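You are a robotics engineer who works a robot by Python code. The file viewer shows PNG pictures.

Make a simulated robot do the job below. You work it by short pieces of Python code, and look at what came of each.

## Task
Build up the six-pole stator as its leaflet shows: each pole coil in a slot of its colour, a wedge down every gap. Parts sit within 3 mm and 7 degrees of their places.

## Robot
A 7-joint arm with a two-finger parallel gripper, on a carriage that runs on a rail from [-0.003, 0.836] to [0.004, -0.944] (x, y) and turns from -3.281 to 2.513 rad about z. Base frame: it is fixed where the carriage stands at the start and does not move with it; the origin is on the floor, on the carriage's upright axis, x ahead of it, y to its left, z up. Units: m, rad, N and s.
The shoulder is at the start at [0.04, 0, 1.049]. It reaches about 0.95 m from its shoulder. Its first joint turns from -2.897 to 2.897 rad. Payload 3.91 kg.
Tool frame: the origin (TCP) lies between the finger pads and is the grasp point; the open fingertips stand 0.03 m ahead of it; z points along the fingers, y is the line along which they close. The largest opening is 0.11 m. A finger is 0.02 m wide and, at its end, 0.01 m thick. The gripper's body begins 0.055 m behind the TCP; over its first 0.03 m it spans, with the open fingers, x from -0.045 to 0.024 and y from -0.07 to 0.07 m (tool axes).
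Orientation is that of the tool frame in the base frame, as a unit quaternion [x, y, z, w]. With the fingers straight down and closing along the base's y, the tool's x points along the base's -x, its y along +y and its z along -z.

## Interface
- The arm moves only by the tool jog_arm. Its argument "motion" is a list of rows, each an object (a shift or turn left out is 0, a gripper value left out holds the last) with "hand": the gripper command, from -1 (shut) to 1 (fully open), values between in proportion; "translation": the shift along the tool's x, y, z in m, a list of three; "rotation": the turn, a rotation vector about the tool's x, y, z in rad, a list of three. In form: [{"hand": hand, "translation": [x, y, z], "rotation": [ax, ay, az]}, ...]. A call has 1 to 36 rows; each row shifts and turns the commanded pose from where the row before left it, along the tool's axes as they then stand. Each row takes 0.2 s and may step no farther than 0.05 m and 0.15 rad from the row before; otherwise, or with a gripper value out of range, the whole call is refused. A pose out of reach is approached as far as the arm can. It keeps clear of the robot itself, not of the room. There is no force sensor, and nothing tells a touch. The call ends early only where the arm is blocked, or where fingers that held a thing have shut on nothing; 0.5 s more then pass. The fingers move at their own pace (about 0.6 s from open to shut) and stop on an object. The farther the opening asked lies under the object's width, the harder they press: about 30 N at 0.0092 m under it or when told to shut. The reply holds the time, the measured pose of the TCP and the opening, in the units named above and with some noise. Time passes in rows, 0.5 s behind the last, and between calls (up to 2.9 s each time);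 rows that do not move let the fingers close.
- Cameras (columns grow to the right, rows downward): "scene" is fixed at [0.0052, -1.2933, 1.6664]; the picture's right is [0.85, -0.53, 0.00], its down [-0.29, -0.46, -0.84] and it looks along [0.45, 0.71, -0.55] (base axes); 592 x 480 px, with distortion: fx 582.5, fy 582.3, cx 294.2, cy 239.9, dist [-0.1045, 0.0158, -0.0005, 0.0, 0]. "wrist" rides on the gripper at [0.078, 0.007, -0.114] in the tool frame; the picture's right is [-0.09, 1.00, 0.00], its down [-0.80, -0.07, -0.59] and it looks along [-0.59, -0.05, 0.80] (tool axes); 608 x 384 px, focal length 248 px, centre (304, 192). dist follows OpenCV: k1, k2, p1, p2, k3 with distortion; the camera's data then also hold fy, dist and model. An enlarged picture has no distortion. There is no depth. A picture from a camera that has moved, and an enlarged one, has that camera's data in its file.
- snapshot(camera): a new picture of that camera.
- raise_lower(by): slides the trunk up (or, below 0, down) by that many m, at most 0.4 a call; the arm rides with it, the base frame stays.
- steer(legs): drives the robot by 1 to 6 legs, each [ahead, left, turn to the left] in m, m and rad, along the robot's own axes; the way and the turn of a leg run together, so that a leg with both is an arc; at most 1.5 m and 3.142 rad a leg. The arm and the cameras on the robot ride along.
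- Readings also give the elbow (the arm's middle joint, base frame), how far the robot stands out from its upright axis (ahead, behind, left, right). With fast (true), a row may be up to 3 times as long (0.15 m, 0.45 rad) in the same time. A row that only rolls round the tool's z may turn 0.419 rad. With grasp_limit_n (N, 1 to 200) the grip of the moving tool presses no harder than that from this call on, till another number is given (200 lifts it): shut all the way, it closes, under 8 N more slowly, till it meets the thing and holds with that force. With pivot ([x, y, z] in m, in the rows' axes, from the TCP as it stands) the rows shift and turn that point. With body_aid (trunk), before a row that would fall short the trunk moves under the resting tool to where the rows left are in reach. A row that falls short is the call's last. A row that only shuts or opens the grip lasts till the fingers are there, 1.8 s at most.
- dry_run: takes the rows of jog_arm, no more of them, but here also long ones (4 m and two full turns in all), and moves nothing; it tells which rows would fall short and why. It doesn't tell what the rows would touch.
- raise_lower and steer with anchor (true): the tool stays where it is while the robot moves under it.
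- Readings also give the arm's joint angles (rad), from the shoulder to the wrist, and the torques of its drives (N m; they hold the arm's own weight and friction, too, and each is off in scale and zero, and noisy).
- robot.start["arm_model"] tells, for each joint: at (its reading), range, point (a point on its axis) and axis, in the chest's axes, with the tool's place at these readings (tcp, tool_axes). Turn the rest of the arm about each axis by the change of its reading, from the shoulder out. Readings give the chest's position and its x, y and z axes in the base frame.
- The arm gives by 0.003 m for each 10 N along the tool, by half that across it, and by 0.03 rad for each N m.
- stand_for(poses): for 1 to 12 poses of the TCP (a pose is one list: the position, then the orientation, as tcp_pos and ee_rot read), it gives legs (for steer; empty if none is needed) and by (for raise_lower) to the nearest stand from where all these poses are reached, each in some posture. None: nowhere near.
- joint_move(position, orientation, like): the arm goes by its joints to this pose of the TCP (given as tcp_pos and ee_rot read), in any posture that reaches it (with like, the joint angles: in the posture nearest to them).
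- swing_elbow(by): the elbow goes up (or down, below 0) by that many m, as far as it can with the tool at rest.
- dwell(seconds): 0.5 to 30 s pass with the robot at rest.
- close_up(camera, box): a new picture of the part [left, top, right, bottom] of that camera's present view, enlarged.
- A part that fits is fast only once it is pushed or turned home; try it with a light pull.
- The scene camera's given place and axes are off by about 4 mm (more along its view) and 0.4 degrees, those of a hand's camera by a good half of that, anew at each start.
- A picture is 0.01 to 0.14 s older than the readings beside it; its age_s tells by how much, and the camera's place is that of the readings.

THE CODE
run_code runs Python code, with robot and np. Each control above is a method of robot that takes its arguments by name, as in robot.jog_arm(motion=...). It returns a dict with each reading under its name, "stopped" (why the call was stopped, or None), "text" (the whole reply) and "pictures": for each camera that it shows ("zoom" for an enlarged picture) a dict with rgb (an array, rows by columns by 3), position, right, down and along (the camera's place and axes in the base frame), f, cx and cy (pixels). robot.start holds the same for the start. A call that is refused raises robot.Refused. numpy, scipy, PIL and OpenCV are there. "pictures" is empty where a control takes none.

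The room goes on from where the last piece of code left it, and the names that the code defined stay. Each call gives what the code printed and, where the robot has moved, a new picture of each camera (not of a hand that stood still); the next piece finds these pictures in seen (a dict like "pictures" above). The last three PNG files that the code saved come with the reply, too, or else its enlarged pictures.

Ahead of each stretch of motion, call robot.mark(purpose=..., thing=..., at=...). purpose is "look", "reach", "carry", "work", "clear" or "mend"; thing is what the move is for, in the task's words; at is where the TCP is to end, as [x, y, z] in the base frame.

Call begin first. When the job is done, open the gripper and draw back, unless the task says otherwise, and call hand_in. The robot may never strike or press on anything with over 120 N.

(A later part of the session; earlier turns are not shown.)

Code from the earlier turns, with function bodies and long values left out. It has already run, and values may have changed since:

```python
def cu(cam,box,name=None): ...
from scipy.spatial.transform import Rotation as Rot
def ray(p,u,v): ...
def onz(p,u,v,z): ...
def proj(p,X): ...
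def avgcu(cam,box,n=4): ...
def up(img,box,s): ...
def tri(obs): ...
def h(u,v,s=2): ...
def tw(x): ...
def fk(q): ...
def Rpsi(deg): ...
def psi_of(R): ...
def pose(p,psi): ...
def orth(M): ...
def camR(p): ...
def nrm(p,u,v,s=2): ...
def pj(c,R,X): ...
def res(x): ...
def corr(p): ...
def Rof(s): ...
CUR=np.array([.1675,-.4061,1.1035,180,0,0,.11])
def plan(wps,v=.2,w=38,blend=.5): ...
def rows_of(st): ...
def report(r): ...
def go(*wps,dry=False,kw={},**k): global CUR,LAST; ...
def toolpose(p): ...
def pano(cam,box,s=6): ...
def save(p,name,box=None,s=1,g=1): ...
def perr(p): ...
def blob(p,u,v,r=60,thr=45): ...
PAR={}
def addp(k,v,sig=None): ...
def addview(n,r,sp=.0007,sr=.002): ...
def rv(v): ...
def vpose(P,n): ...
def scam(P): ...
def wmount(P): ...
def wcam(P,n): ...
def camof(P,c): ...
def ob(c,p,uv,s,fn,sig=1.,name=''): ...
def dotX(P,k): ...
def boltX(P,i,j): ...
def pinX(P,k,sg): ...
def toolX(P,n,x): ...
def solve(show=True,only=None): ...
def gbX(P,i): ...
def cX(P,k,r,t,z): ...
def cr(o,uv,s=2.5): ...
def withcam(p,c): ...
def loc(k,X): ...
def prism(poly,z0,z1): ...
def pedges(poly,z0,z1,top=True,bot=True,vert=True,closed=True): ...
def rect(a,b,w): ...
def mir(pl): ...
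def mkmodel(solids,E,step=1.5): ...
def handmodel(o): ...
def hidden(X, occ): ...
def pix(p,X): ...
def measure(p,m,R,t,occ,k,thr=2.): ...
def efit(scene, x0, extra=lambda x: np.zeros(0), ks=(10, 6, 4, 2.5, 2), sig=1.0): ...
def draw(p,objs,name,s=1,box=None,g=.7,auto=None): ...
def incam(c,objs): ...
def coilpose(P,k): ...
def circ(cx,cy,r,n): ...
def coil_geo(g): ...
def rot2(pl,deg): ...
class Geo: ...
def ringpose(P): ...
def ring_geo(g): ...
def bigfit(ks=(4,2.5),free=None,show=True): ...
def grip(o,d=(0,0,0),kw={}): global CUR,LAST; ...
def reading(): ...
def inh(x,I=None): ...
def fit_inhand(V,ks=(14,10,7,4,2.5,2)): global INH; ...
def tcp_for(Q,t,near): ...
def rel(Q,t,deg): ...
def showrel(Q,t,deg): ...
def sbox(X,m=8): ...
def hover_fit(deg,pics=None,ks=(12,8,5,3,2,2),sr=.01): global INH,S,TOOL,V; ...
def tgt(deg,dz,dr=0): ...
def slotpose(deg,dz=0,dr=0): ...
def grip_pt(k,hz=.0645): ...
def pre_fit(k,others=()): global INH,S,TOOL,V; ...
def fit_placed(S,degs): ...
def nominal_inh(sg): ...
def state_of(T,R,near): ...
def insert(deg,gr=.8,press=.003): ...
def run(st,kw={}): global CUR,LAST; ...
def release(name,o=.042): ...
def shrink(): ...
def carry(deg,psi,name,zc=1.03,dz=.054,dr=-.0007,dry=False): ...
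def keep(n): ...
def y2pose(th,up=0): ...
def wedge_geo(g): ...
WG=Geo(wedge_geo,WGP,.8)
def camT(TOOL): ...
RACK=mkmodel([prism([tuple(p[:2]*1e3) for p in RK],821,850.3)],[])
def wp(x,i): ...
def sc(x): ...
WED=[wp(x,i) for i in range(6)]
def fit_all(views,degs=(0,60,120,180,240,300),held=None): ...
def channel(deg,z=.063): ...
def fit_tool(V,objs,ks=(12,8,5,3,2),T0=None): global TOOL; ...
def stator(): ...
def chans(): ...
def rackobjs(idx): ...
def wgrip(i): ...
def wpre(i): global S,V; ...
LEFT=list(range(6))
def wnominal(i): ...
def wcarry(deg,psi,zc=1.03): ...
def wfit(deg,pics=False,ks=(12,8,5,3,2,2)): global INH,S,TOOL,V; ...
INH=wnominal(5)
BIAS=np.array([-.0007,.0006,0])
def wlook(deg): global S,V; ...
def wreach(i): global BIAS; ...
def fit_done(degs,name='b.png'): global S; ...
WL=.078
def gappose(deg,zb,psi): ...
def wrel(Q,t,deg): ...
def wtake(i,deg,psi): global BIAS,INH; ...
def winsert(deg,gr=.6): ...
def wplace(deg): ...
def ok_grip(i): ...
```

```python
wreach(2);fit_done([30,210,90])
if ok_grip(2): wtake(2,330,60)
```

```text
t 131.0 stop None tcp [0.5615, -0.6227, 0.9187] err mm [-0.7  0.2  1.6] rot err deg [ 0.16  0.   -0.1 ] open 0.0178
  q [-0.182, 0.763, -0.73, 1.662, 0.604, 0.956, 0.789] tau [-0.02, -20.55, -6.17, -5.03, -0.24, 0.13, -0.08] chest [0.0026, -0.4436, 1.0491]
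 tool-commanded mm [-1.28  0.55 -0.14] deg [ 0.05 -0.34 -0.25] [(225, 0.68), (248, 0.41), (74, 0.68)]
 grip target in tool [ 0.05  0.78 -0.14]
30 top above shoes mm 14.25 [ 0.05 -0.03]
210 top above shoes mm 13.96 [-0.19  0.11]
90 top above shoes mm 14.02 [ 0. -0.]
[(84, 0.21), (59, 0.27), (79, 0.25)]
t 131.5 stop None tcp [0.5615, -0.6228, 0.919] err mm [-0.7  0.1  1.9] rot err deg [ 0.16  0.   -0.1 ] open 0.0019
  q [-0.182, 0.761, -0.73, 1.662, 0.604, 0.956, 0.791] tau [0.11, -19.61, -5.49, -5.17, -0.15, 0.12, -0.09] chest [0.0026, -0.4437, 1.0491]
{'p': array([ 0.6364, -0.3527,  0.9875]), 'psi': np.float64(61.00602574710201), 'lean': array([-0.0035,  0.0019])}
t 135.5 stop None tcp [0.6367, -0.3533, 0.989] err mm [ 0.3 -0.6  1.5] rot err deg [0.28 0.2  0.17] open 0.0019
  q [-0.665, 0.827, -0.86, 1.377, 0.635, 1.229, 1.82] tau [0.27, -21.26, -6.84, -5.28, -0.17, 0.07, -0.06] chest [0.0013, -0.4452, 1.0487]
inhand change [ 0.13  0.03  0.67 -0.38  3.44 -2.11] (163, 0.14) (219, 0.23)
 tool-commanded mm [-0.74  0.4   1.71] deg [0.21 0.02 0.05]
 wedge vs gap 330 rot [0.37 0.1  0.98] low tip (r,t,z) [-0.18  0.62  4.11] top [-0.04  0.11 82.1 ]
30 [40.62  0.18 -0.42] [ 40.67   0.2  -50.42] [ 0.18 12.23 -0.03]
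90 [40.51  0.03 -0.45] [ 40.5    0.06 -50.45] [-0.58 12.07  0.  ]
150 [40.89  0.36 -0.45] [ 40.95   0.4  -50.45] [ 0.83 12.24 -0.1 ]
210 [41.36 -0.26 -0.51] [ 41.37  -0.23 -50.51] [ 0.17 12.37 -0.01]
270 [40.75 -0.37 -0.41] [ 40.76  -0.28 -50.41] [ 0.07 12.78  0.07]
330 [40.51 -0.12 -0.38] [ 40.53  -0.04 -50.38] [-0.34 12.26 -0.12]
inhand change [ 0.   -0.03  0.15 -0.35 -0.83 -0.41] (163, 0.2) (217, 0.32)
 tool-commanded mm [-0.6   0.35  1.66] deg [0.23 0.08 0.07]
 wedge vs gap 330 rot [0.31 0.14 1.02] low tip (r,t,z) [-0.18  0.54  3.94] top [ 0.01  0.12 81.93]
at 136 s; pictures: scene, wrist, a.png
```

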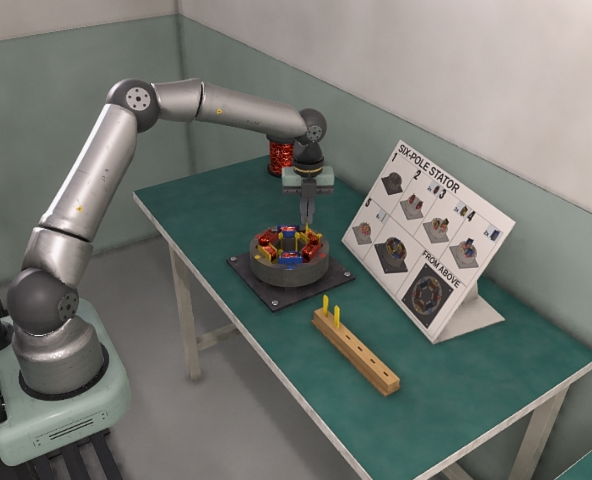

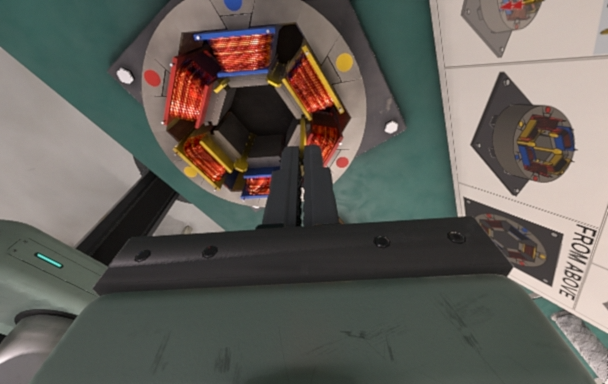

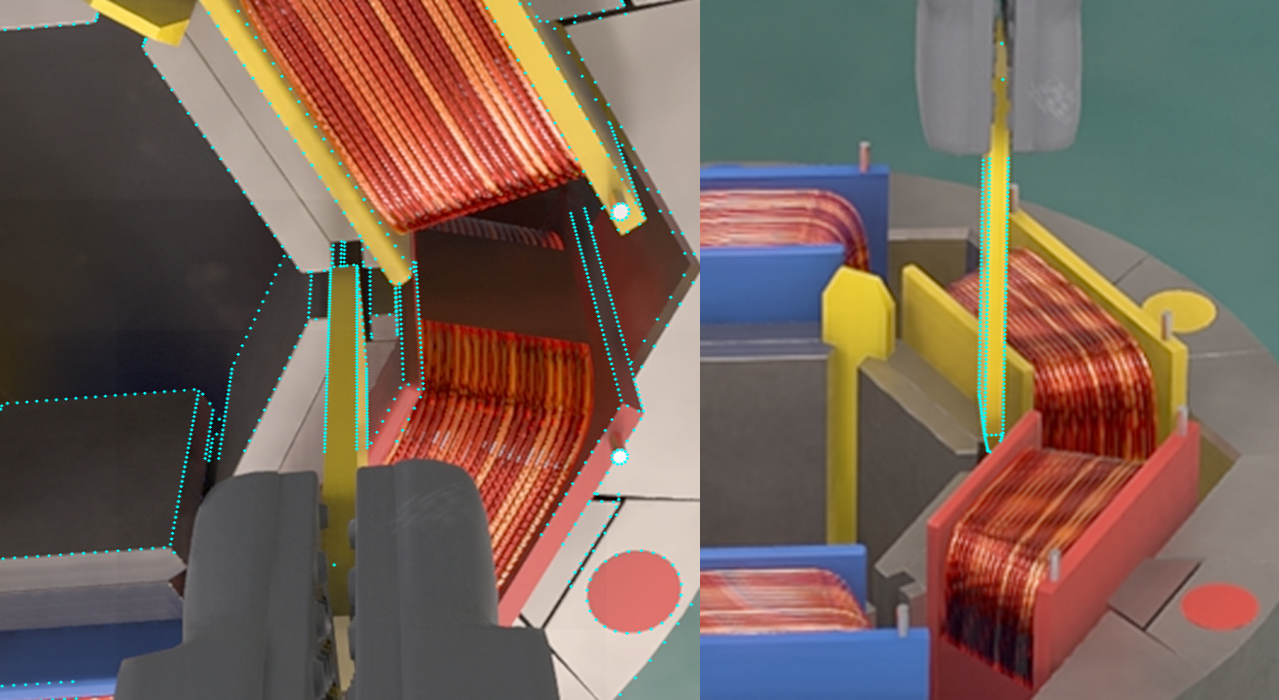

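```python
LF2=pano('wrist',[462,65,585,200],6)
wplace(330);save(np.rot90(LF2['rgb']).copy(),'c.png',s=1.6,g=.8)
```

```text
t 137.0 stop None tcp [0.6352, -0.3531, 0.9707] err mm [-1.1 -0.4  1.4] rot err deg [-0.34  0.03  0.27] open 0.0019
  q [-0.668, 0.848, -0.852, 1.398, 0.641, 1.187, 1.817] tau [0.15, -21.81, -7.0, -5.41, -0.07, 0.03, -0.14] chest [0.0013, -0.4453, 1.0487]
t 138.7 stop None tcp [0.6361, -0.3514, 0.9377] err mm [-0.2  1.3  0.1] rot err deg [-0.12 -0.1   0.27] open 0.0019
  q [-0.667, 0.89, -0.843, 1.426, 0.682, 1.134, 1.787] tau [0.05, -21.81, -7.66, -4.66, -0.28, 0.0, -0.08] chest [0.0012, -0.4452, 1.0483]
t 139.2 stop None tcp [0.636, -0.3516, 0.9376] err mm [-0.3  1.1  0. ] rot err deg [-0.12 -0.11  0.11] open 0.0178
  q [-0.667, 0.888, -0.843, 1.428, 0.682, 1.134, 1.787] tau [-0.52, -21.43, -7.32, -5.18, -0.23, 0.12, -0.11] chest [0.0013, -0.4453, 1.0483]
 tool-commanded mm [-0.69  0.12  0.35] deg [-0.08 -0.17  0.24] [(360, 0.27), (407, 0.48), (193, 0.89), (545, 0.35), (493, 0.5), (150, 0.47), (529, 0.43)]
at 139 s; pictures: scene, wrist, a.png, c.png
```

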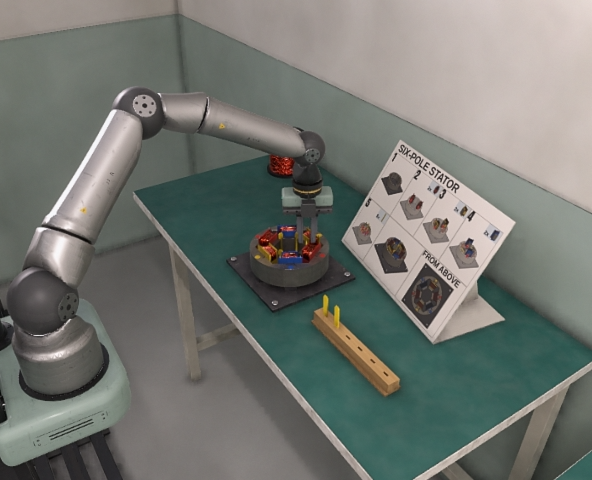

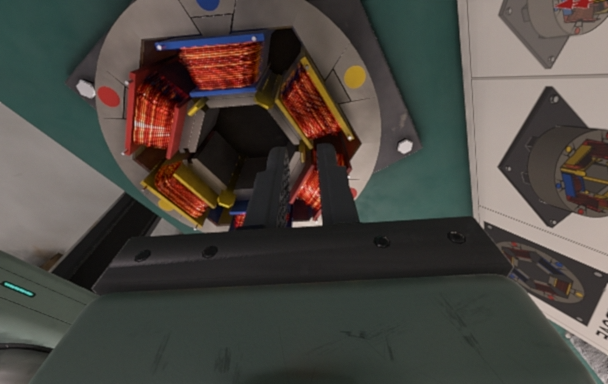

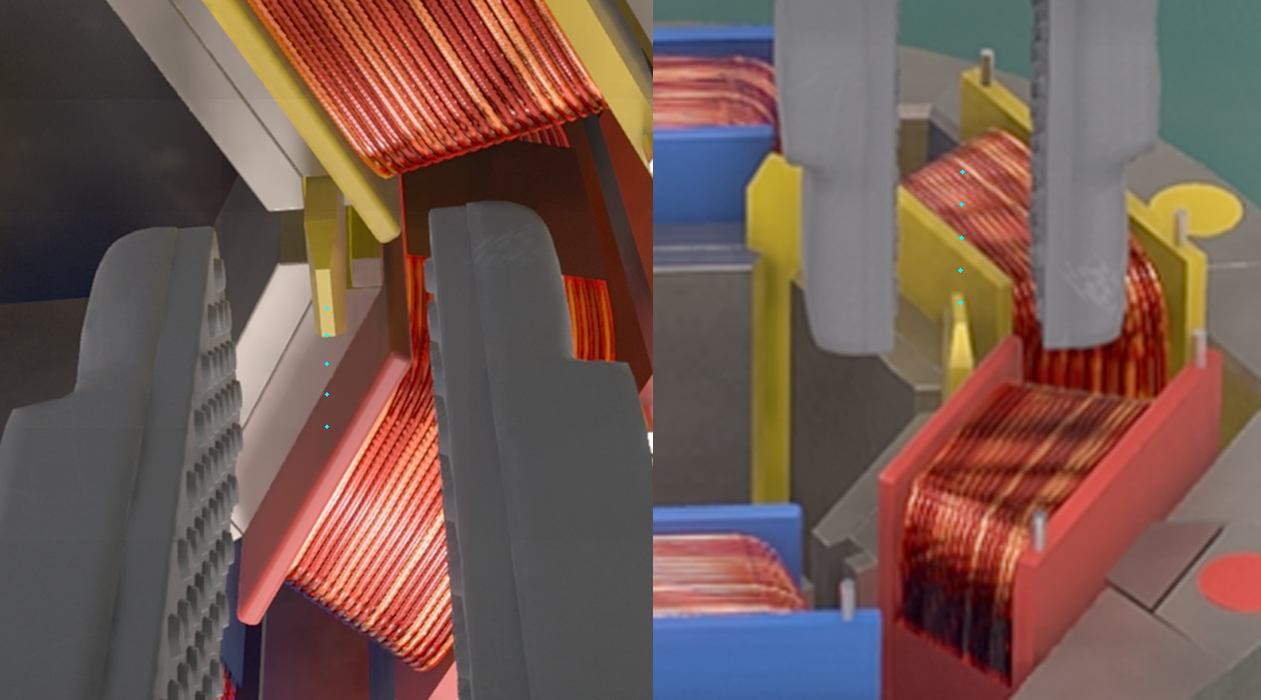

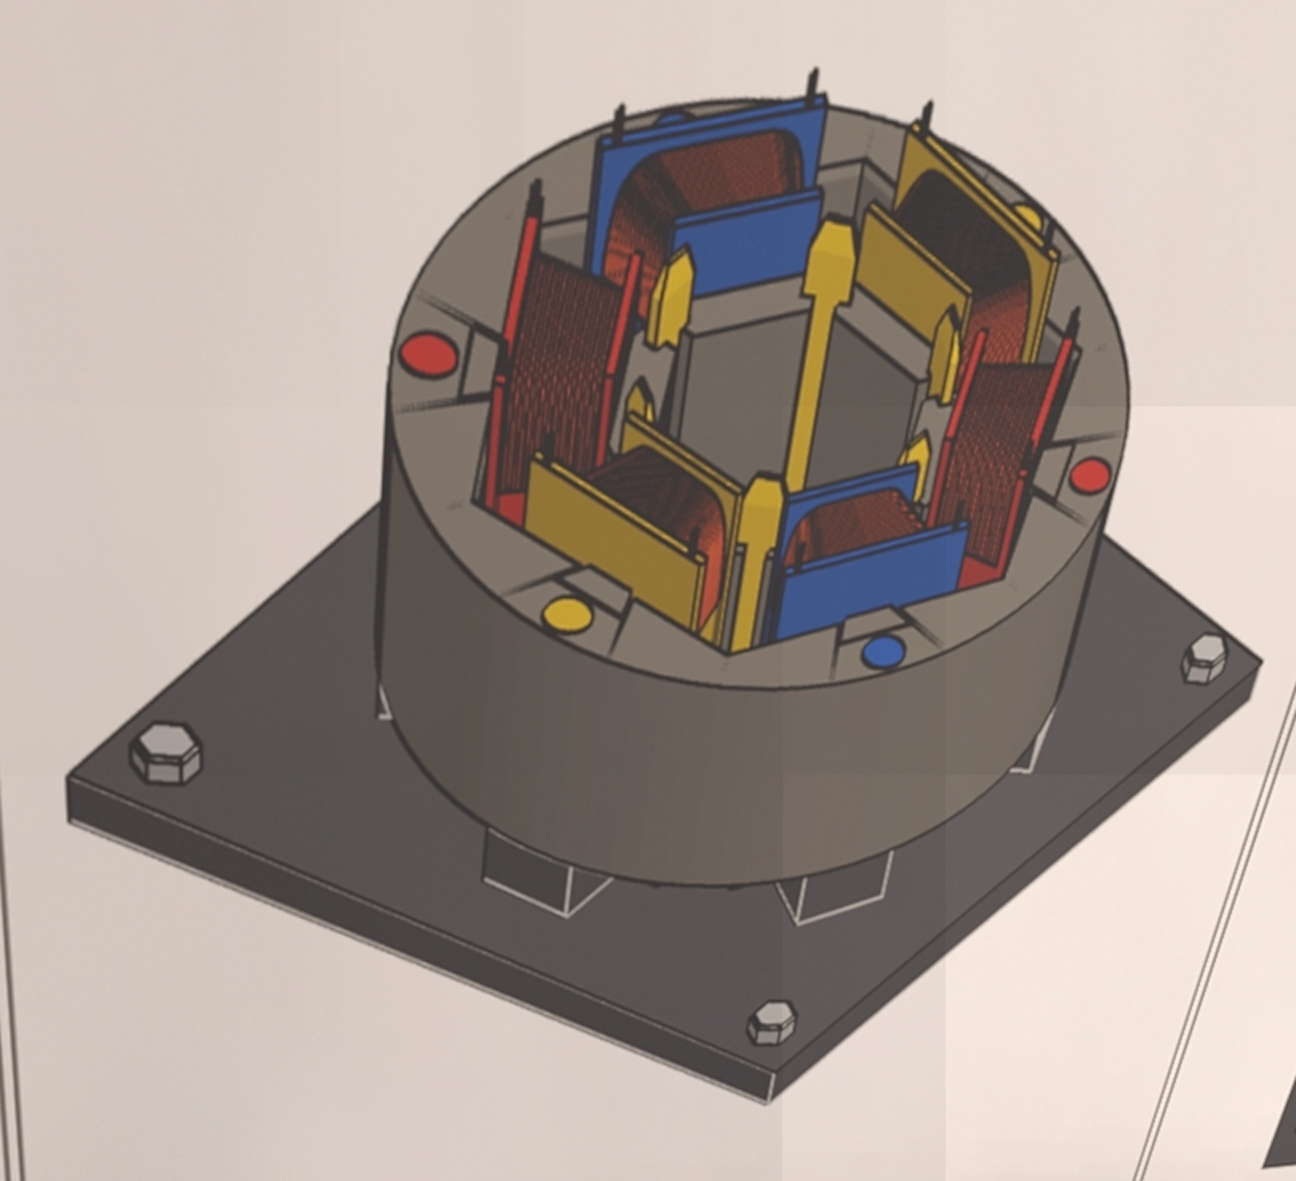

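```python
def gappose(deg,zb,psi):
    c,w_=channel(deg);a=np.radians(deg)+PAR['ring'][3]
    a2=np.arctan2(w_[1],w_[0])-np.pi/2;a+=.75*((a2-a+np.pi)%(2*np.pi)-np.pi)
    Q=rv([0,0,a])
    if (Rpsi(psi)@INH[0][:,0])@Q[:,0]<0: Q=Q@np.diag([-1.,-1,1])
    return Q,np.array([c[0],c[1],zb+WL])
def refit_rack():
    S=pano('scene',[305,285,365,345],6);S['ks']=.6;base={i:WED[i] for i in LEFT}
    def ps(x,j,i):
        R_,t_=base[i];Q=rv(x[3*j:3*j+3])@R_;b=np.array([0,0,-.07]);return Q,t_+R_@b-Q@b
    def sc(x): return [(S,incam(scam(PAR),[(WG.m,*ps(x,j,i)) for j,i in enumerate(LEFT)]+[(RACK,np.eye(3),np.zeros(3))]))]
    x,sd,info=efit(sc,np.zeros(3*len(LEFT)),lambda x:x/.01,ks=(10,6,3,2));print('rack wedges moved deg',np.degrees(x).round(2),info)
    for j,i in enumerate(LEFT): WED[i]=ps(x,j,i)
refit_rack()
wreach(1);fit_done([30,210,90,330])
if ok_grip(1): wtake(1,150,60)
```

```text
rack wedges moved deg [ 0.07 -0.02 -0.1   0.01 -0.04 -0.01] [(233, 0.18), (232, 0.13)]
t 142.4 stop None tcp [0.5622, -0.5826, 0.9161] err mm [ 0.3  0.4 -1. ] rot err deg [ 0.16 -0.16 -0.1 ] open 0.0178
  q [-0.267, 0.735, -0.733, 1.714, 0.599, 0.927, 0.853] tau [0.31, -19.35, -5.46, -4.99, -0.12, 0.03, -0.1] chest [0.0016, -0.4443, 1.0496]
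 tool-commanded mm [-1.54  0.94 -1.01] deg [ 0.09 -0.47 -0.28] [(239, 0.64), (228, 0.32), (84, 0.97)]
 grip target in tool [-0.33  1.05 -1.  ]
30 top above shoes mm 14.22 [ 0.06 -0.04]
210 top above shoes mm 14.03 [-0.16  0.09]
90 top above shoes mm 14.18 [ 0.04 -0.02]
330 top above shoes mm 14.07 [ 0.07 -0.05]
[(84, 0.23), (56, 0.24), (81, 0.25), (104, 0.2)]
t 143.0 stop None tcp [0.5622, -0.5826, 0.9161] err mm [ 0.3  0.4 -1. ] rot err deg [ 0.08 -0.24 -0.1 ] open 0.0021
  q [-0.267, 0.735, -0.733, 1.714, 0.599, 0.927, 0.853] tau [0.06, -19.42, -5.87, -5.02, -0.14, 0.05, -0.1] chest [0.0016, -0.4443, 1.0496]
{'p': array([ 0.566 , -0.312 ,  0.9864]), 'psi': np.float64(57.30485413453683), 'lean': array([-0.0096,  0.0062])}
t 146.9 stop None tcp [0.5658, -0.3121, 0.9866] err mm [-0.2 -0.1  0.2] rot err deg [-0.13 -0.07  0.18] open 0.0021
  q [-0.885, 0.702, -0.918, 1.639, 0.597, 1.114, 1.937] tau [0.45, -18.43, -6.63, -5.41, -0.1, 0.05, -0.1] chest [0.0025, -0.4442, 1.0487]
inhand change [-0.09 -0.1   0.57 -3.41  2.41 -0.45] (155, 0.24) (183, 0.3)
 tool-commanded mm [-0.75  0.9   0.96] deg [-0.09 -0.13  0.16]
 wedge vs gap 150 rot [-0.12  0.36 -2.71] low tip (r,t,z) [-0.09 -0.45  3.55] top [ 0.4  -0.29 81.55]
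30 [40.61  0.17 -0.42] [ 40.58   0.18 -50.42] [ 0.16 12.23 -0.03]
90 [40.48  0.03 -0.4 ] [ 40.5    0.03 -50.4 ] [-0.6  12.05  0.03]
150 [40.89  0.38 -0.44] [ 40.88   0.36 -50.44] [ 0.77 12.29 -0.05]
210 [41.38 -0.27 -0.48] [ 41.4   -0.24 -50.48] [ 0.12 12.28 -0.04]
270 [40.78 -0.41 -0.47] [ 40.83  -0.36 -50.47] [ 0.13 12.76  0.01]
330 [40.51 -0.16 -0.41] [ 40.57  -0.17 -50.41] [-0.3  12.34  0.03]
inhand change [-0.04 -0.05  0.05 -0.66  0.09 -0.44] (155, 0.26) (214, 0.55)
 tool-commanded mm [-0.72  0.54  0.92] deg [ 0.02 -0.1   0.17]
 wedge vs gap 150 rot [-0.21  0.31 -2.67] low tip (r,t,z) [-0.18 -0.28  3.46] top [ 0.26 -0.01 81.46]
at 147 s; pictures: scene, wrist, a.png
```

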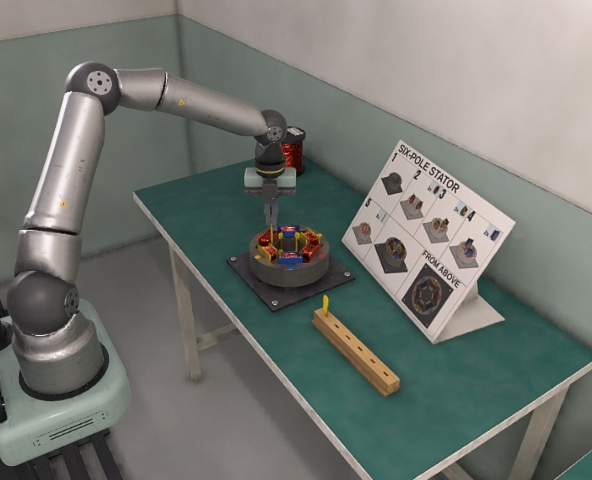

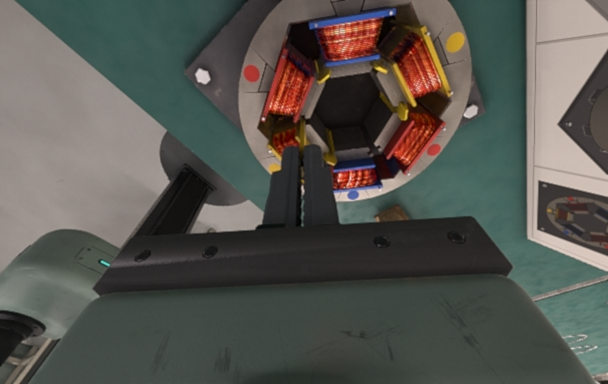

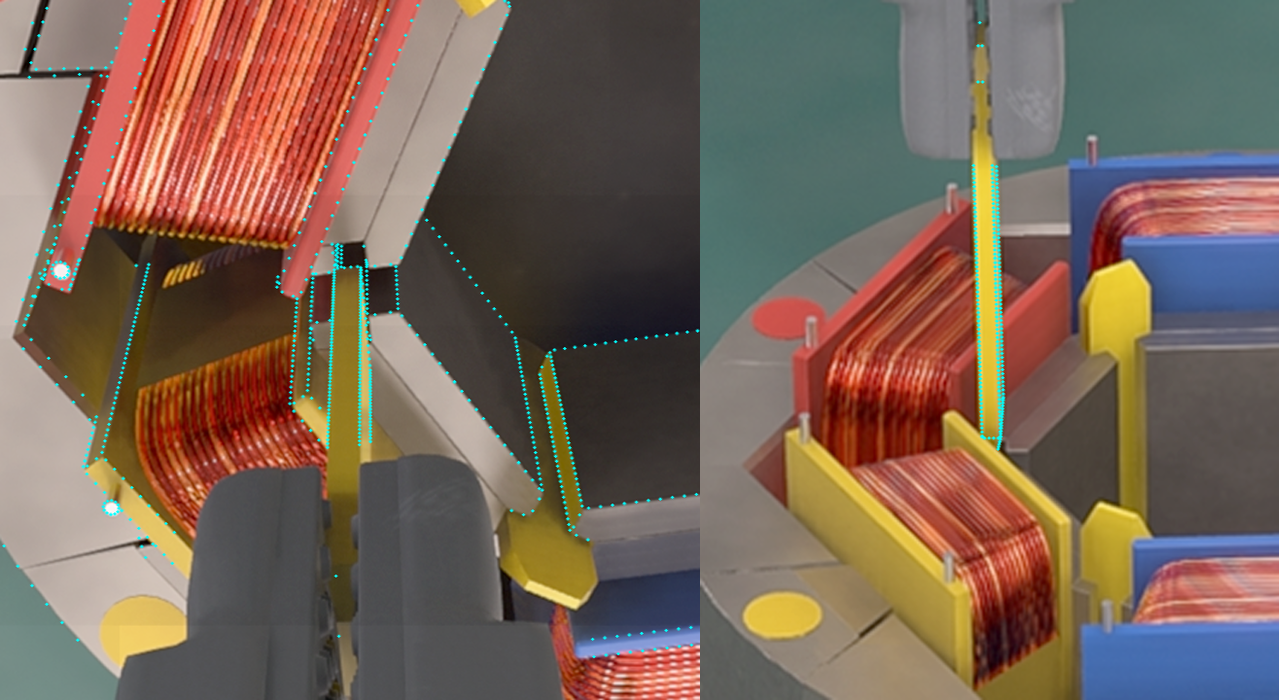

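```python
wplace(150)
```

```text
t 148.5 stop None tcp [0.5669, -0.3098, 0.9679] err mm [ 0.6  2.2 -0.1] rot err deg [ 0.33 -0.03  0.04] open 0.0021
  q [-0.867, 0.726, -0.895, 1.651, 0.62, 1.087, 1.922] tau [0.25, -18.11, -6.65, -4.67, -0.21, 0.15, -0.15] chest [0.0025, -0.4442, 1.0487]
t 150.0 stop None tcp [0.5653, -0.3118, 0.9372] err mm [-1.   0.2 -0.4] rot err deg [ 0.23 -0.09 -0.02] open 0.0021
  q [-0.852, 0.759, -0.862, 1.681, 0.653, 1.025, 1.899] tau [-0.81, -18.66, -5.79, -4.57, -0.23, 0.41, -0.08] chest [0.0025, -0.4442, 1.0487]
t 150.7 stop None tcp [0.5651, -0.3116, 0.937] err mm [-1.2  0.4 -0.6] rot err deg [ 0.23 -0.09 -0.02] open 0.0177
  q [-0.852, 0.759, -0.86, 1.682, 0.653, 1.025, 1.899] tau [-0.35, -18.89, -6.61, -4.75, -0.17, -0.03, -0.08] chest [0.0025, -0.4442, 1.0486]
 tool-commanded mm [-1.59  0.78  0.18] deg [ 0.21 -0.15  0.08] [(358, 0.23), (498, 0.92), (386, 0.31), (422, 0.62), (128, 0.54), (231, 0.54), (408, 0.44)]
at 151 s; pictures: scene, wrist, a.png
```

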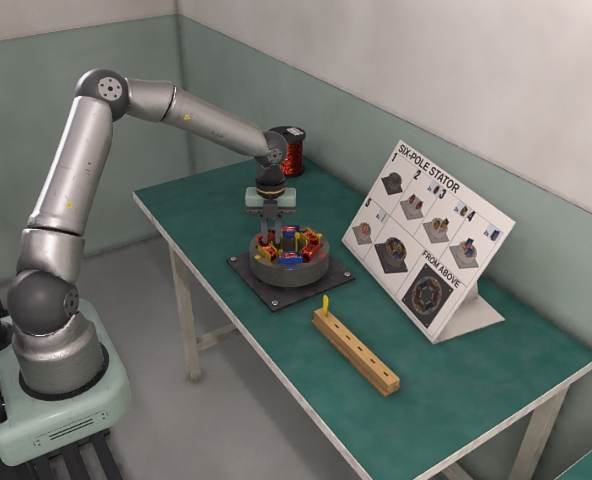

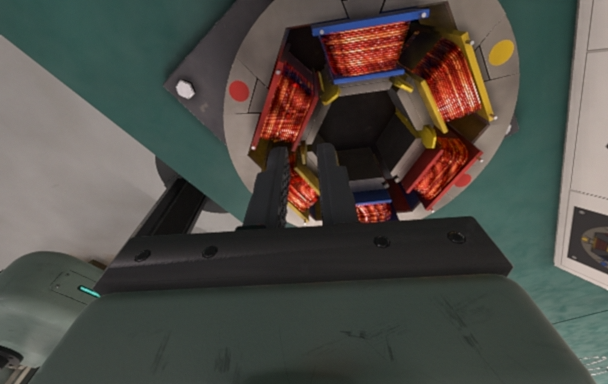

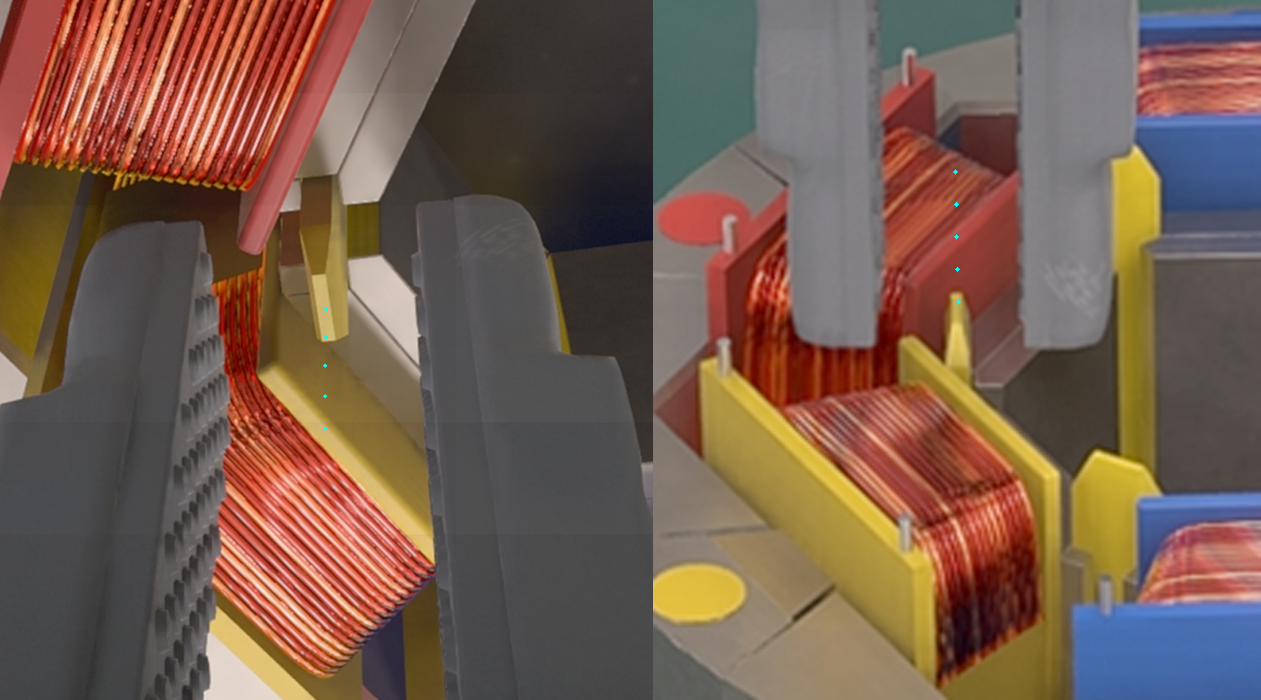

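```python
refit_rack()
wreach(0);fit_done([30,210,90,330,150])
if ok_grip(0): wtake(0,270,180)
```

```text
rack wedges moved deg [-0.01 -0.   -0.12] [(231, 0.14)]
t 153.8 stop None tcp [0.5609, -0.5419, 0.9174] err mm [-0.8  0.7  0.3] rot err deg [0.24 0.08 0.06] open 0.0177
  q [-0.351, 0.716, -0.733, 1.747, 0.593, 0.915, 0.922] tau [-0.21, -19.1, -5.87, -4.66, -0.05, 0.03, -0.17] chest [0.0025, -0.4441, 1.0492]
 tool-commanded mm [-1.3   1.79 -0.78] deg [ 0.1  -0.16  0.11] [(246, 0.34), (60, 1.08)]
 grip target in tool [-1.19  0.8  -0.78]
30 top above shoes mm 14.23 [ 0.05 -0.04]
210 top above shoes mm 14.01 [-0.15  0.08]
90 top above shoes mm 14.14 [ 0.04 -0.03]
330 top above shoes mm 14.13 [ 0.07 -0.05]
150 top above shoes mm 14.07 [-0.06  0.03]
[(84, 0.21), (59, 0.19), (82, 0.27), (105, 0.19), (107, 0.28)]
t 154.4 stop None tcp [0.5611, -0.5419, 0.9175] err mm [-0.6  0.7  0.4] rot err deg [0.24 0.08 0.06] open 0.002
  q [-0.351, 0.716, -0.733, 1.747, 0.593, 0.915, 0.922] tau [0.26, -19.63, -5.18, -4.56, -0.11, 0.1, -0.15] chest [0.0025, -0.4442, 1.0492]
{'p': array([ 0.5998, -0.3733,  0.9871]), 'psi': np.float64(179.7551285437897), 'lean': array([-0.    , -0.0011])}
t 159.1 stop None tcp [0.6, -0.3741, 0.9871] err mm [ 0.2 -0.8 -0. ] rot err deg [-0.23 -0.05 -0.1 ] open 0.002
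  q [-0.426, 0.6, -0.417, 1.559, 0.265, 1.038, -0.061] tau [-0.26, -19.96, -3.09, -6.18, -0.21, 0.06, -0.08] chest [0.0025, -0.4441, 1.0491]
inhand change [-0.01 -0.05  0.48 -2.81 -4.41 -0.58] (145, 0.37) (191, 0.04)
 tool-commanded mm [-1.36 -0.38  0.37] deg [-0.16 -0.09 -0.17]
 wedge vs gap 270 rot [ 0.35  0.   -0.58] low tip (r,t,z) [ 0.89 -0.2   3.08] top [ 0.89 -0.67 81.08]
30 [40.54  0.15 -0.39] [ 40.66   0.11 -50.39] [ 0.23 12.19 -0.07]
90 [40.53  0.08 -0.38] [ 40.6    0.03 -50.38] [-0.49 12.2   0.09]
150 [41.02  0.32 -0.39] [ 41.     0.29 -50.39] [ 0.44 12.41 -0.05]
210 [41.39 -0.23 -0.42] [ 41.38  -0.24 -50.42] [ 0.13 12.3   0.  ]
270 [40.8  -0.41 -0.45] [ 40.78  -0.37 -50.45] [ 0.12 12.75 -0.03]
330 [40.43 -0.22 -0.37] [ 40.55  -0.17 -50.37] [-0.36 12.18  0.09]
inhand change [ 0.12 -0.02 -0.29 -1.16  9.67 -0.2 ] (143, 0.39) (102, 0.29)
 tool-commanded mm [-0.1  -0.25 -0.29] deg [-0.15  0.22 -0.13]
 wedge vs gap 270 rot [-0.52  0.08 -0.53] low tip (r,t,z) [ 0.67 -0.23  2.67] top [ 0.78  0.49 80.67]
at 159 s; pictures: scene, wrist, a.png
```

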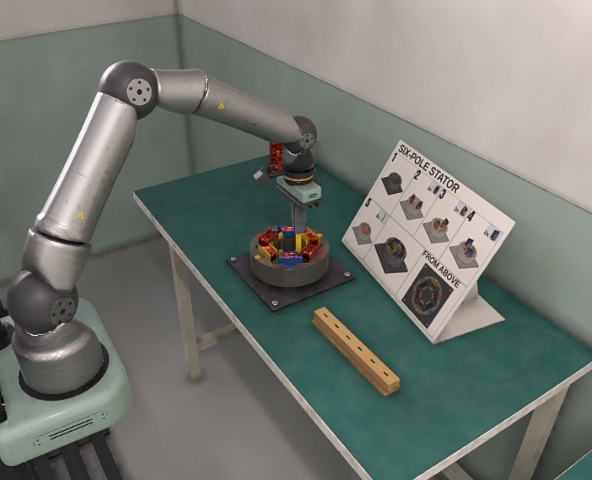

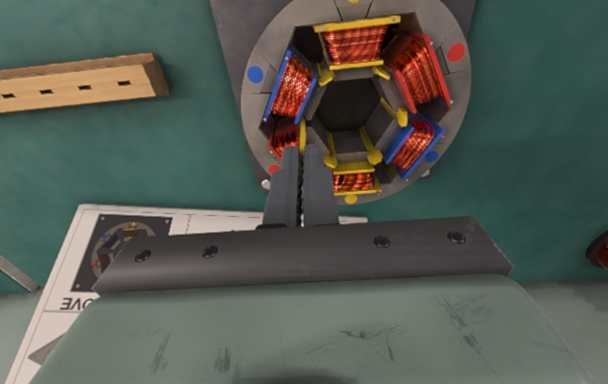

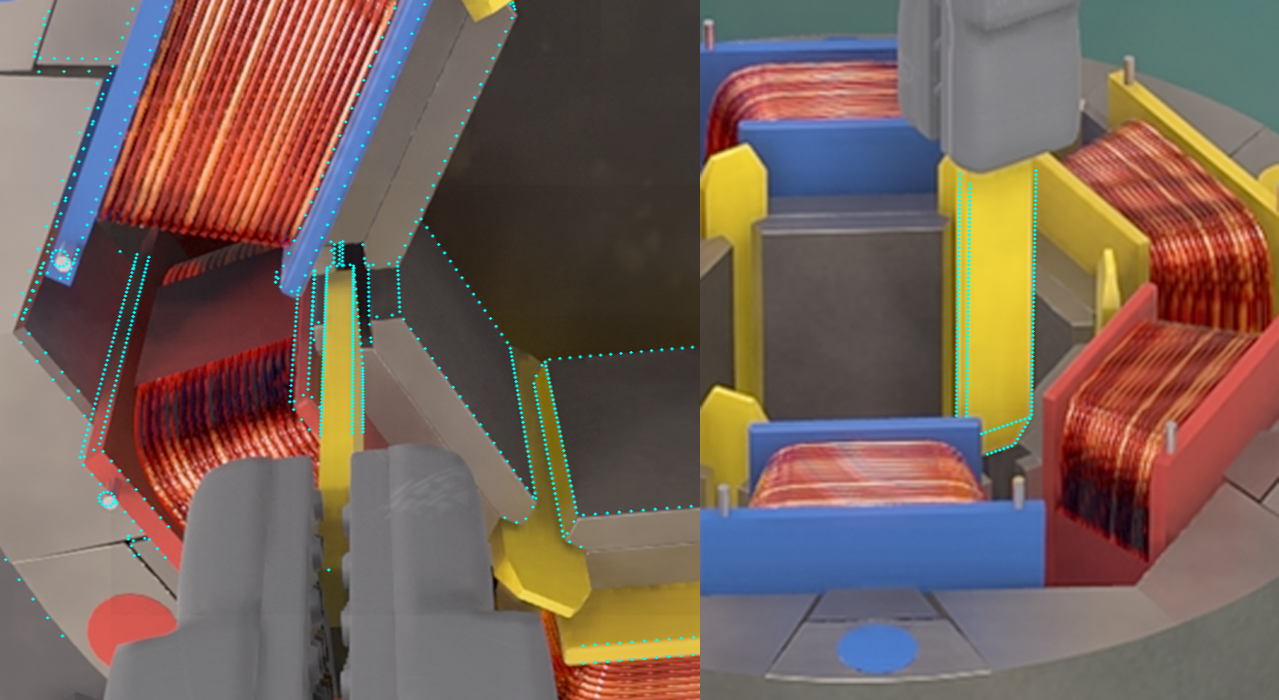

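```python
INH=(rv([.00116,-.00967,.0002])@INH[0],INH[1])
wfit(270,pics=True)
```

```text
inhand change [ 0.1  -0.    0.29 -0.74 -1.9  -0.25] (144, 0.41) (194, 0.04)
 tool-commanded mm [-1.31 -0.48  0.34] deg [-0.11 -0.07 -0.17]
 wedge vs gap 270 rot [ 0.43  0.09 -0.56] low tip (r,t,z) [ 0.88 -0.2   3.03] top [ 1.   -0.78 81.02]
at 159 s; pictures: a.png
```

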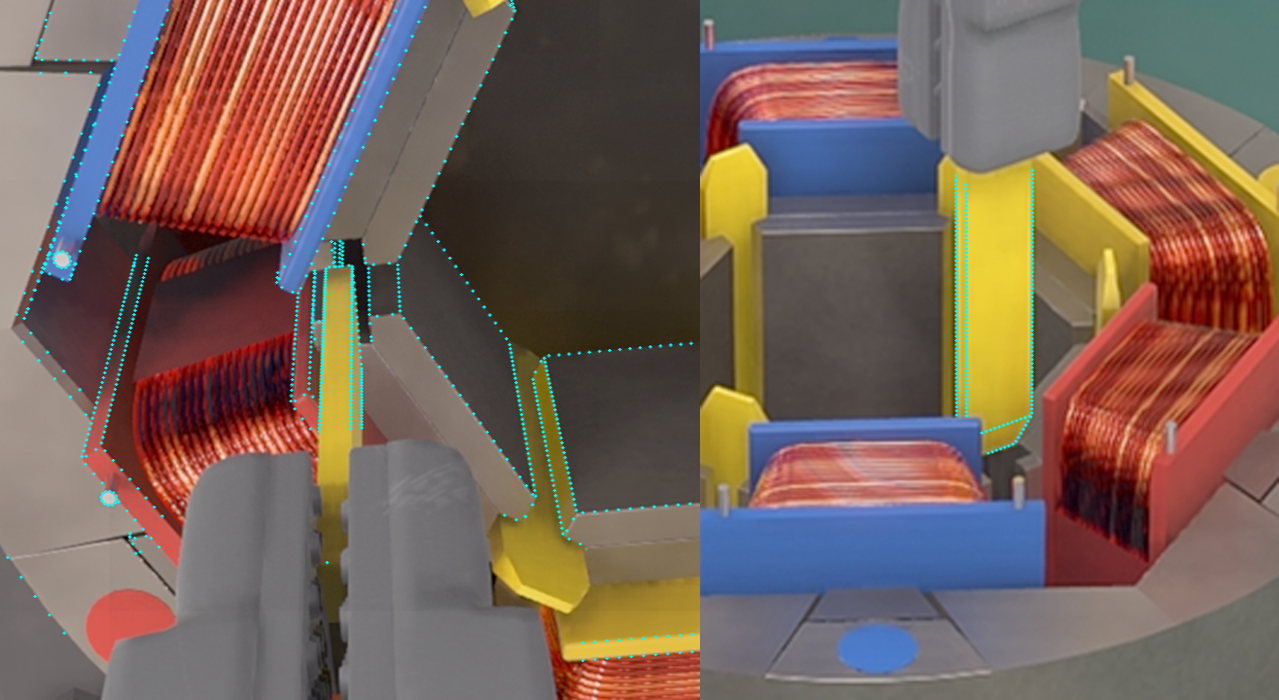

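```python
BIAS=np.array([-.0008,-.0003,0]);wplace(270)
```

```text
t 160.7 stop None tcp [0.601, -0.3721, 0.9689] err mm [0.5 0.2 0.3] rot err deg [ 0.25  0.   -0.19] open 0.002
  q [-0.415, 0.627, -0.405, 1.569, 0.278, 1.009, -0.07] tau [-0.01, -20.22, -2.91, -5.45, -0.14, 0.02, -0.09] chest [0.0025, -0.4442, 1.0491]
t 162.0 stop None tcp [0.5997, -0.3739, 0.9382] err mm [-0.8 -1.6  0.6] rot err deg [ 0.25  0.   -0.19] open 0.002
  q [-0.424, 0.67, -0.415, 1.595, 0.316, 0.949, -0.099] tau [-0.78, -19.78, -2.74, -5.13, -0.14, 0.03, -0.11] chest [0.0024, -0.4442, 1.0491]
t 162.6 stop None tcp [0.5996, -0.3724, 0.9386] err mm [-0.9 -0.1  1. ] rot err deg [ 0.25 -0.11 -0.19] open 0.0177
  q [-0.426, 0.67, -0.415, 1.595, 0.318, 0.948, -0.099] tau [1.12, -19.64, -3.87, -4.56, -0.38, -0.03, -0.12] chest [0.0023, -0.4441, 1.0491]
 tool-commanded mm [-1.69  0.51  0.29] deg [ 0.3  -0.14 -0.21] [(313, 0.37), (424, 0.5), (98, 0.84), (190, 0.44), (402, 0.43), (532, 0.33), (379, 0.33)]
at 163 s; pictures: scene, wrist, a.png
```

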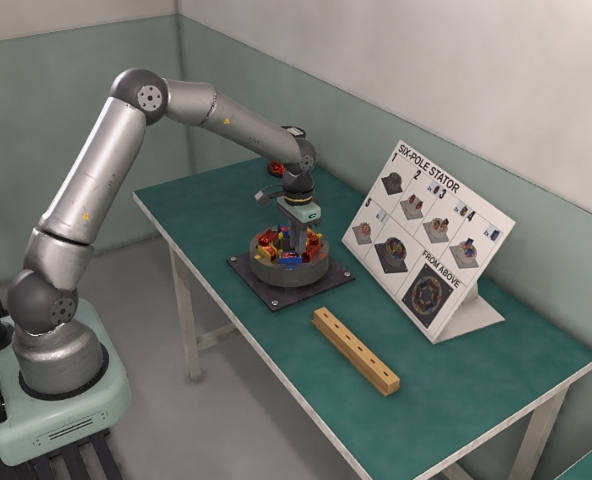

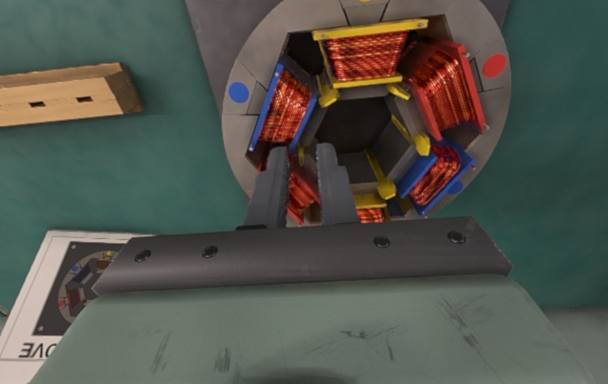

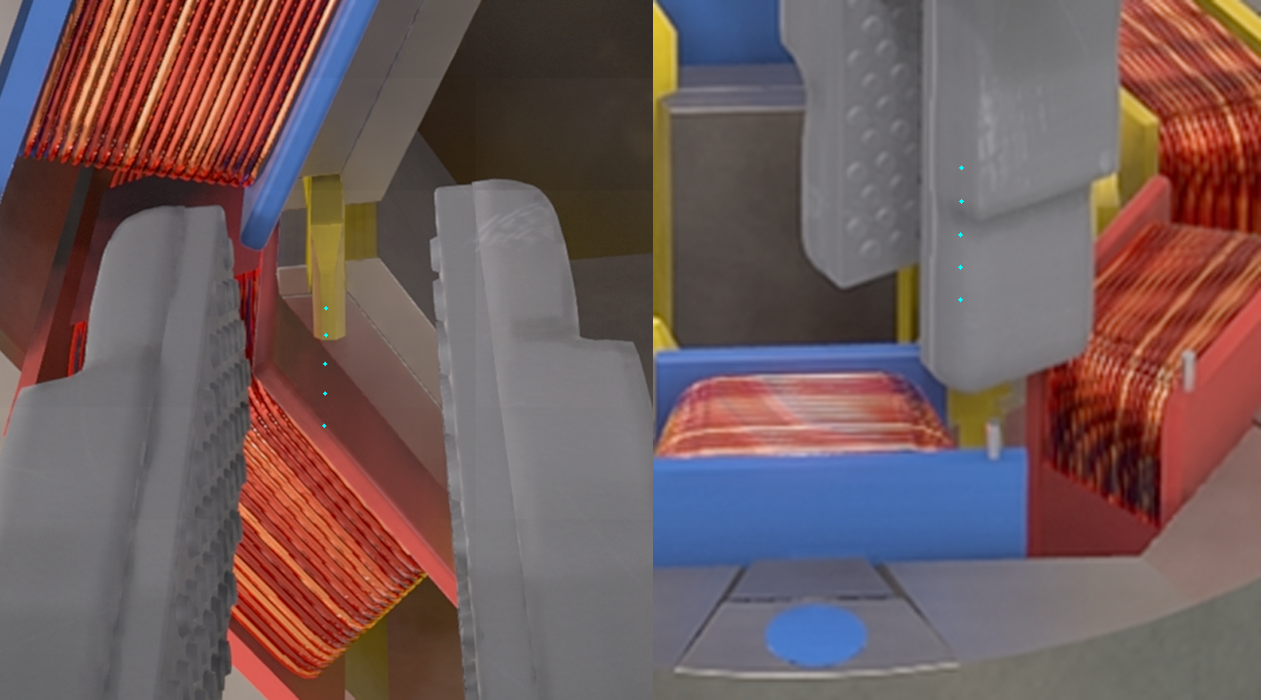

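```python
robot.mark(purpose='clear',thing='six-pole stator',at=[.52,-.335,1.07])
r=go(dict(z=.975,v=.1),dict(p=[.52,-.335,1.07],psi=180,lean=[0,0],o=.11,v=.15))
V=pano('wrist',[170,20,440,235],6);S=pano('scene',[243,205,337,290],6);S['ks']=.6
fit_tool(V,stator());s_=fit_all([(V,S,TOOL,handmodel(.11))]);chans()
degs=list(range(30,360,60))
def ps(x,i,d): return rv(x[6*i+3:6*i+6])@rv([0,0,np.radians(d)+PAR['ring'][3]]),channel(d)[0]+[0,0,.014]+x[6*i:6*i+3]
def sc(x):
    O=[(WG.m,*ps(x,i,d)) for i,d in enumerate(degs)]+[({**m,'P':np.zeros((0,3))},a,b) for m,a,b in stator()]
    return [(S,incam(scam(PAR),O)),(V,incam(camT(TOOL),O))]
x,sd,info=efit(sc,np.zeros(36),lambda x:x/np.tile([.001,.001,.003,.01,.01,.06],6),ks=(6,3,2))
for i,d in enumerate(degs): wrel(*ps(x,i,d),d)
u=proj(withcam(V,camT(TOOL)),PAR['ring'][:3])[0].astype(int)
save(V,'a.png',[u[0]-480,max(0,u[1]-450),u[0]+480,u[1]+400],1.2,.75);save(S,'b.png',s=1.8,g=.85)
```

```text
t 164.9 stop None tcp [0.518, -0.3357, 1.0694] err mm [-2.  -0.7 -0.6] rot err deg [ 0.    0.11 -0.11] open 0.1097
  q [-0.6, 0.33, -0.459, 1.724, 0.162, 1.126, 0.089] tau [-0.13, -15.66, -2.04, -6.19, -0.15, 0.01, -0.11] chest [0.0025, -0.4442, 1.0491]
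 tool-commanded mm [-1.66 -0.06  0.23] deg [ 0.1   0.03 -0.1 ] [(626, 0.21), (545, 0.43), (358, 1.47), (527, 0.4), (249, 0.3), (513, 0.45), (391, 0.33)]
 vs slot 0 : rot deg [-0.   -0.22 -0.24] bottom(r,t,z) [-0.21 -0.05 -0.22] dovetail bottom [-0.26 -0.07 -0.2 ] top [-0.45 -0.07 -0.2 ]
 vs slot 60 : rot deg [ 0.03 -0.16  0.15] bottom(r,t,z) [ 0.14  0.23 -0.29] dovetail bottom [ 0.1   0.24 -0.28] top [-0.04  0.21 -0.28]
 vs slot 120 : rot deg [ 0.01 -0.08 -0.61] bottom(r,t,z) [-0.16 -0.03 -0.25] dovetail bottom [-0.18 -0.07 -0.25] top [-0.25 -0.07 -0.25]
 vs slot 180 : rot deg [-0.02 -0.04  0.01] bottom(r,t,z) [ 0.63  0.02 -0.33] dovetail bottom [ 0.62  0.03 -0.33] top [ 0.58  0.05 -0.33]
 vs slot 240 : rot deg [0.03 0.01 0.48] bottom(r,t,z) [ 0.34 -0.28 -0.35] dovetail bottom [ 0.34 -0.26 -0.35] top [ 0.35 -0.29 -0.35]
 vs slot 300 : rot deg [ 0.06 -0.1   0.09] bottom(r,t,z) [ 0.47 -0.33 -0.36] dovetail bottom [ 0.45 -0.33 -0.35] top [ 0.36 -0.38 -0.35]
[(523, 0.29), (394, 0.33), (546, 0.39), (249, 0.28), (518, 0.42), (407, 0.32), (628, 0.19), (258, 0.14), (409, 0.3), (248, 0.17), (299, 0.24), (224, 0.2), (285, 0.31), (535, 0.19)]
30 [40.6   0.18 -0.46] [ 40.74   0.18 -50.46] [ 0.23 12.17 -0.05]
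90 [40.52  0.1  -0.43] [ 40.62   0.1  -50.43] [-0.49 12.25  0.08]
150 [41.06  0.32 -0.42] [ 41.11   0.3  -50.42] [ 0.41 12.36 -0.06]
210 [41.39 -0.26 -0.46] [ 41.39  -0.27 -50.46] [ 0.17 12.32  0.01]
270 [41.01 -0.4  -0.48] [ 41.04  -0.34 -50.48] [ 0.65 12.76 -0.1 ]
330 [40.57 -0.37 -0.47] [ 40.71  -0.32 -50.47] [-0.56 12.69  0.07]
 wedge vs gap 30 rot [ 0.02  0.2  -1.27] low tip (r,t,z) [ -0.04  -0.1  -63.67] top [ 0.23 -0.13 14.33]
 wedge vs gap 90 rot [-0.03  0.29  1.27] low tip (r,t,z) [ -0.49  -0.21 -63.75] top [-0.09 -0.17 14.24]
 wedge vs gap 150 rot [ 0.11 -0.06 -0.34] low tip (r,t,z) [ -0.02   0.35 -63.81] top [-0.1   0.21 14.19]
 wedge vs gap 210 rot [ 0.12  0.09 -1.33] low tip (r,t,z) [  0.01  -0.02 -63.91] top [ 0.12 -0.18 14.09]
 wedge vs gap 270 rot [-0.09  0.14 -3.99] low tip (r,t,z) [  0.11   0.18 -63.73] top [ 0.3   0.3  14.27]
 wedge vs gap 330 rot [0.05 0.03 0.62] low tip (r,t,z) [ -0.06   0.33 -63.76] top [-0.02  0.26 14.24]
at 165 s; pictures: scene, wrist, a.png, b.png
```

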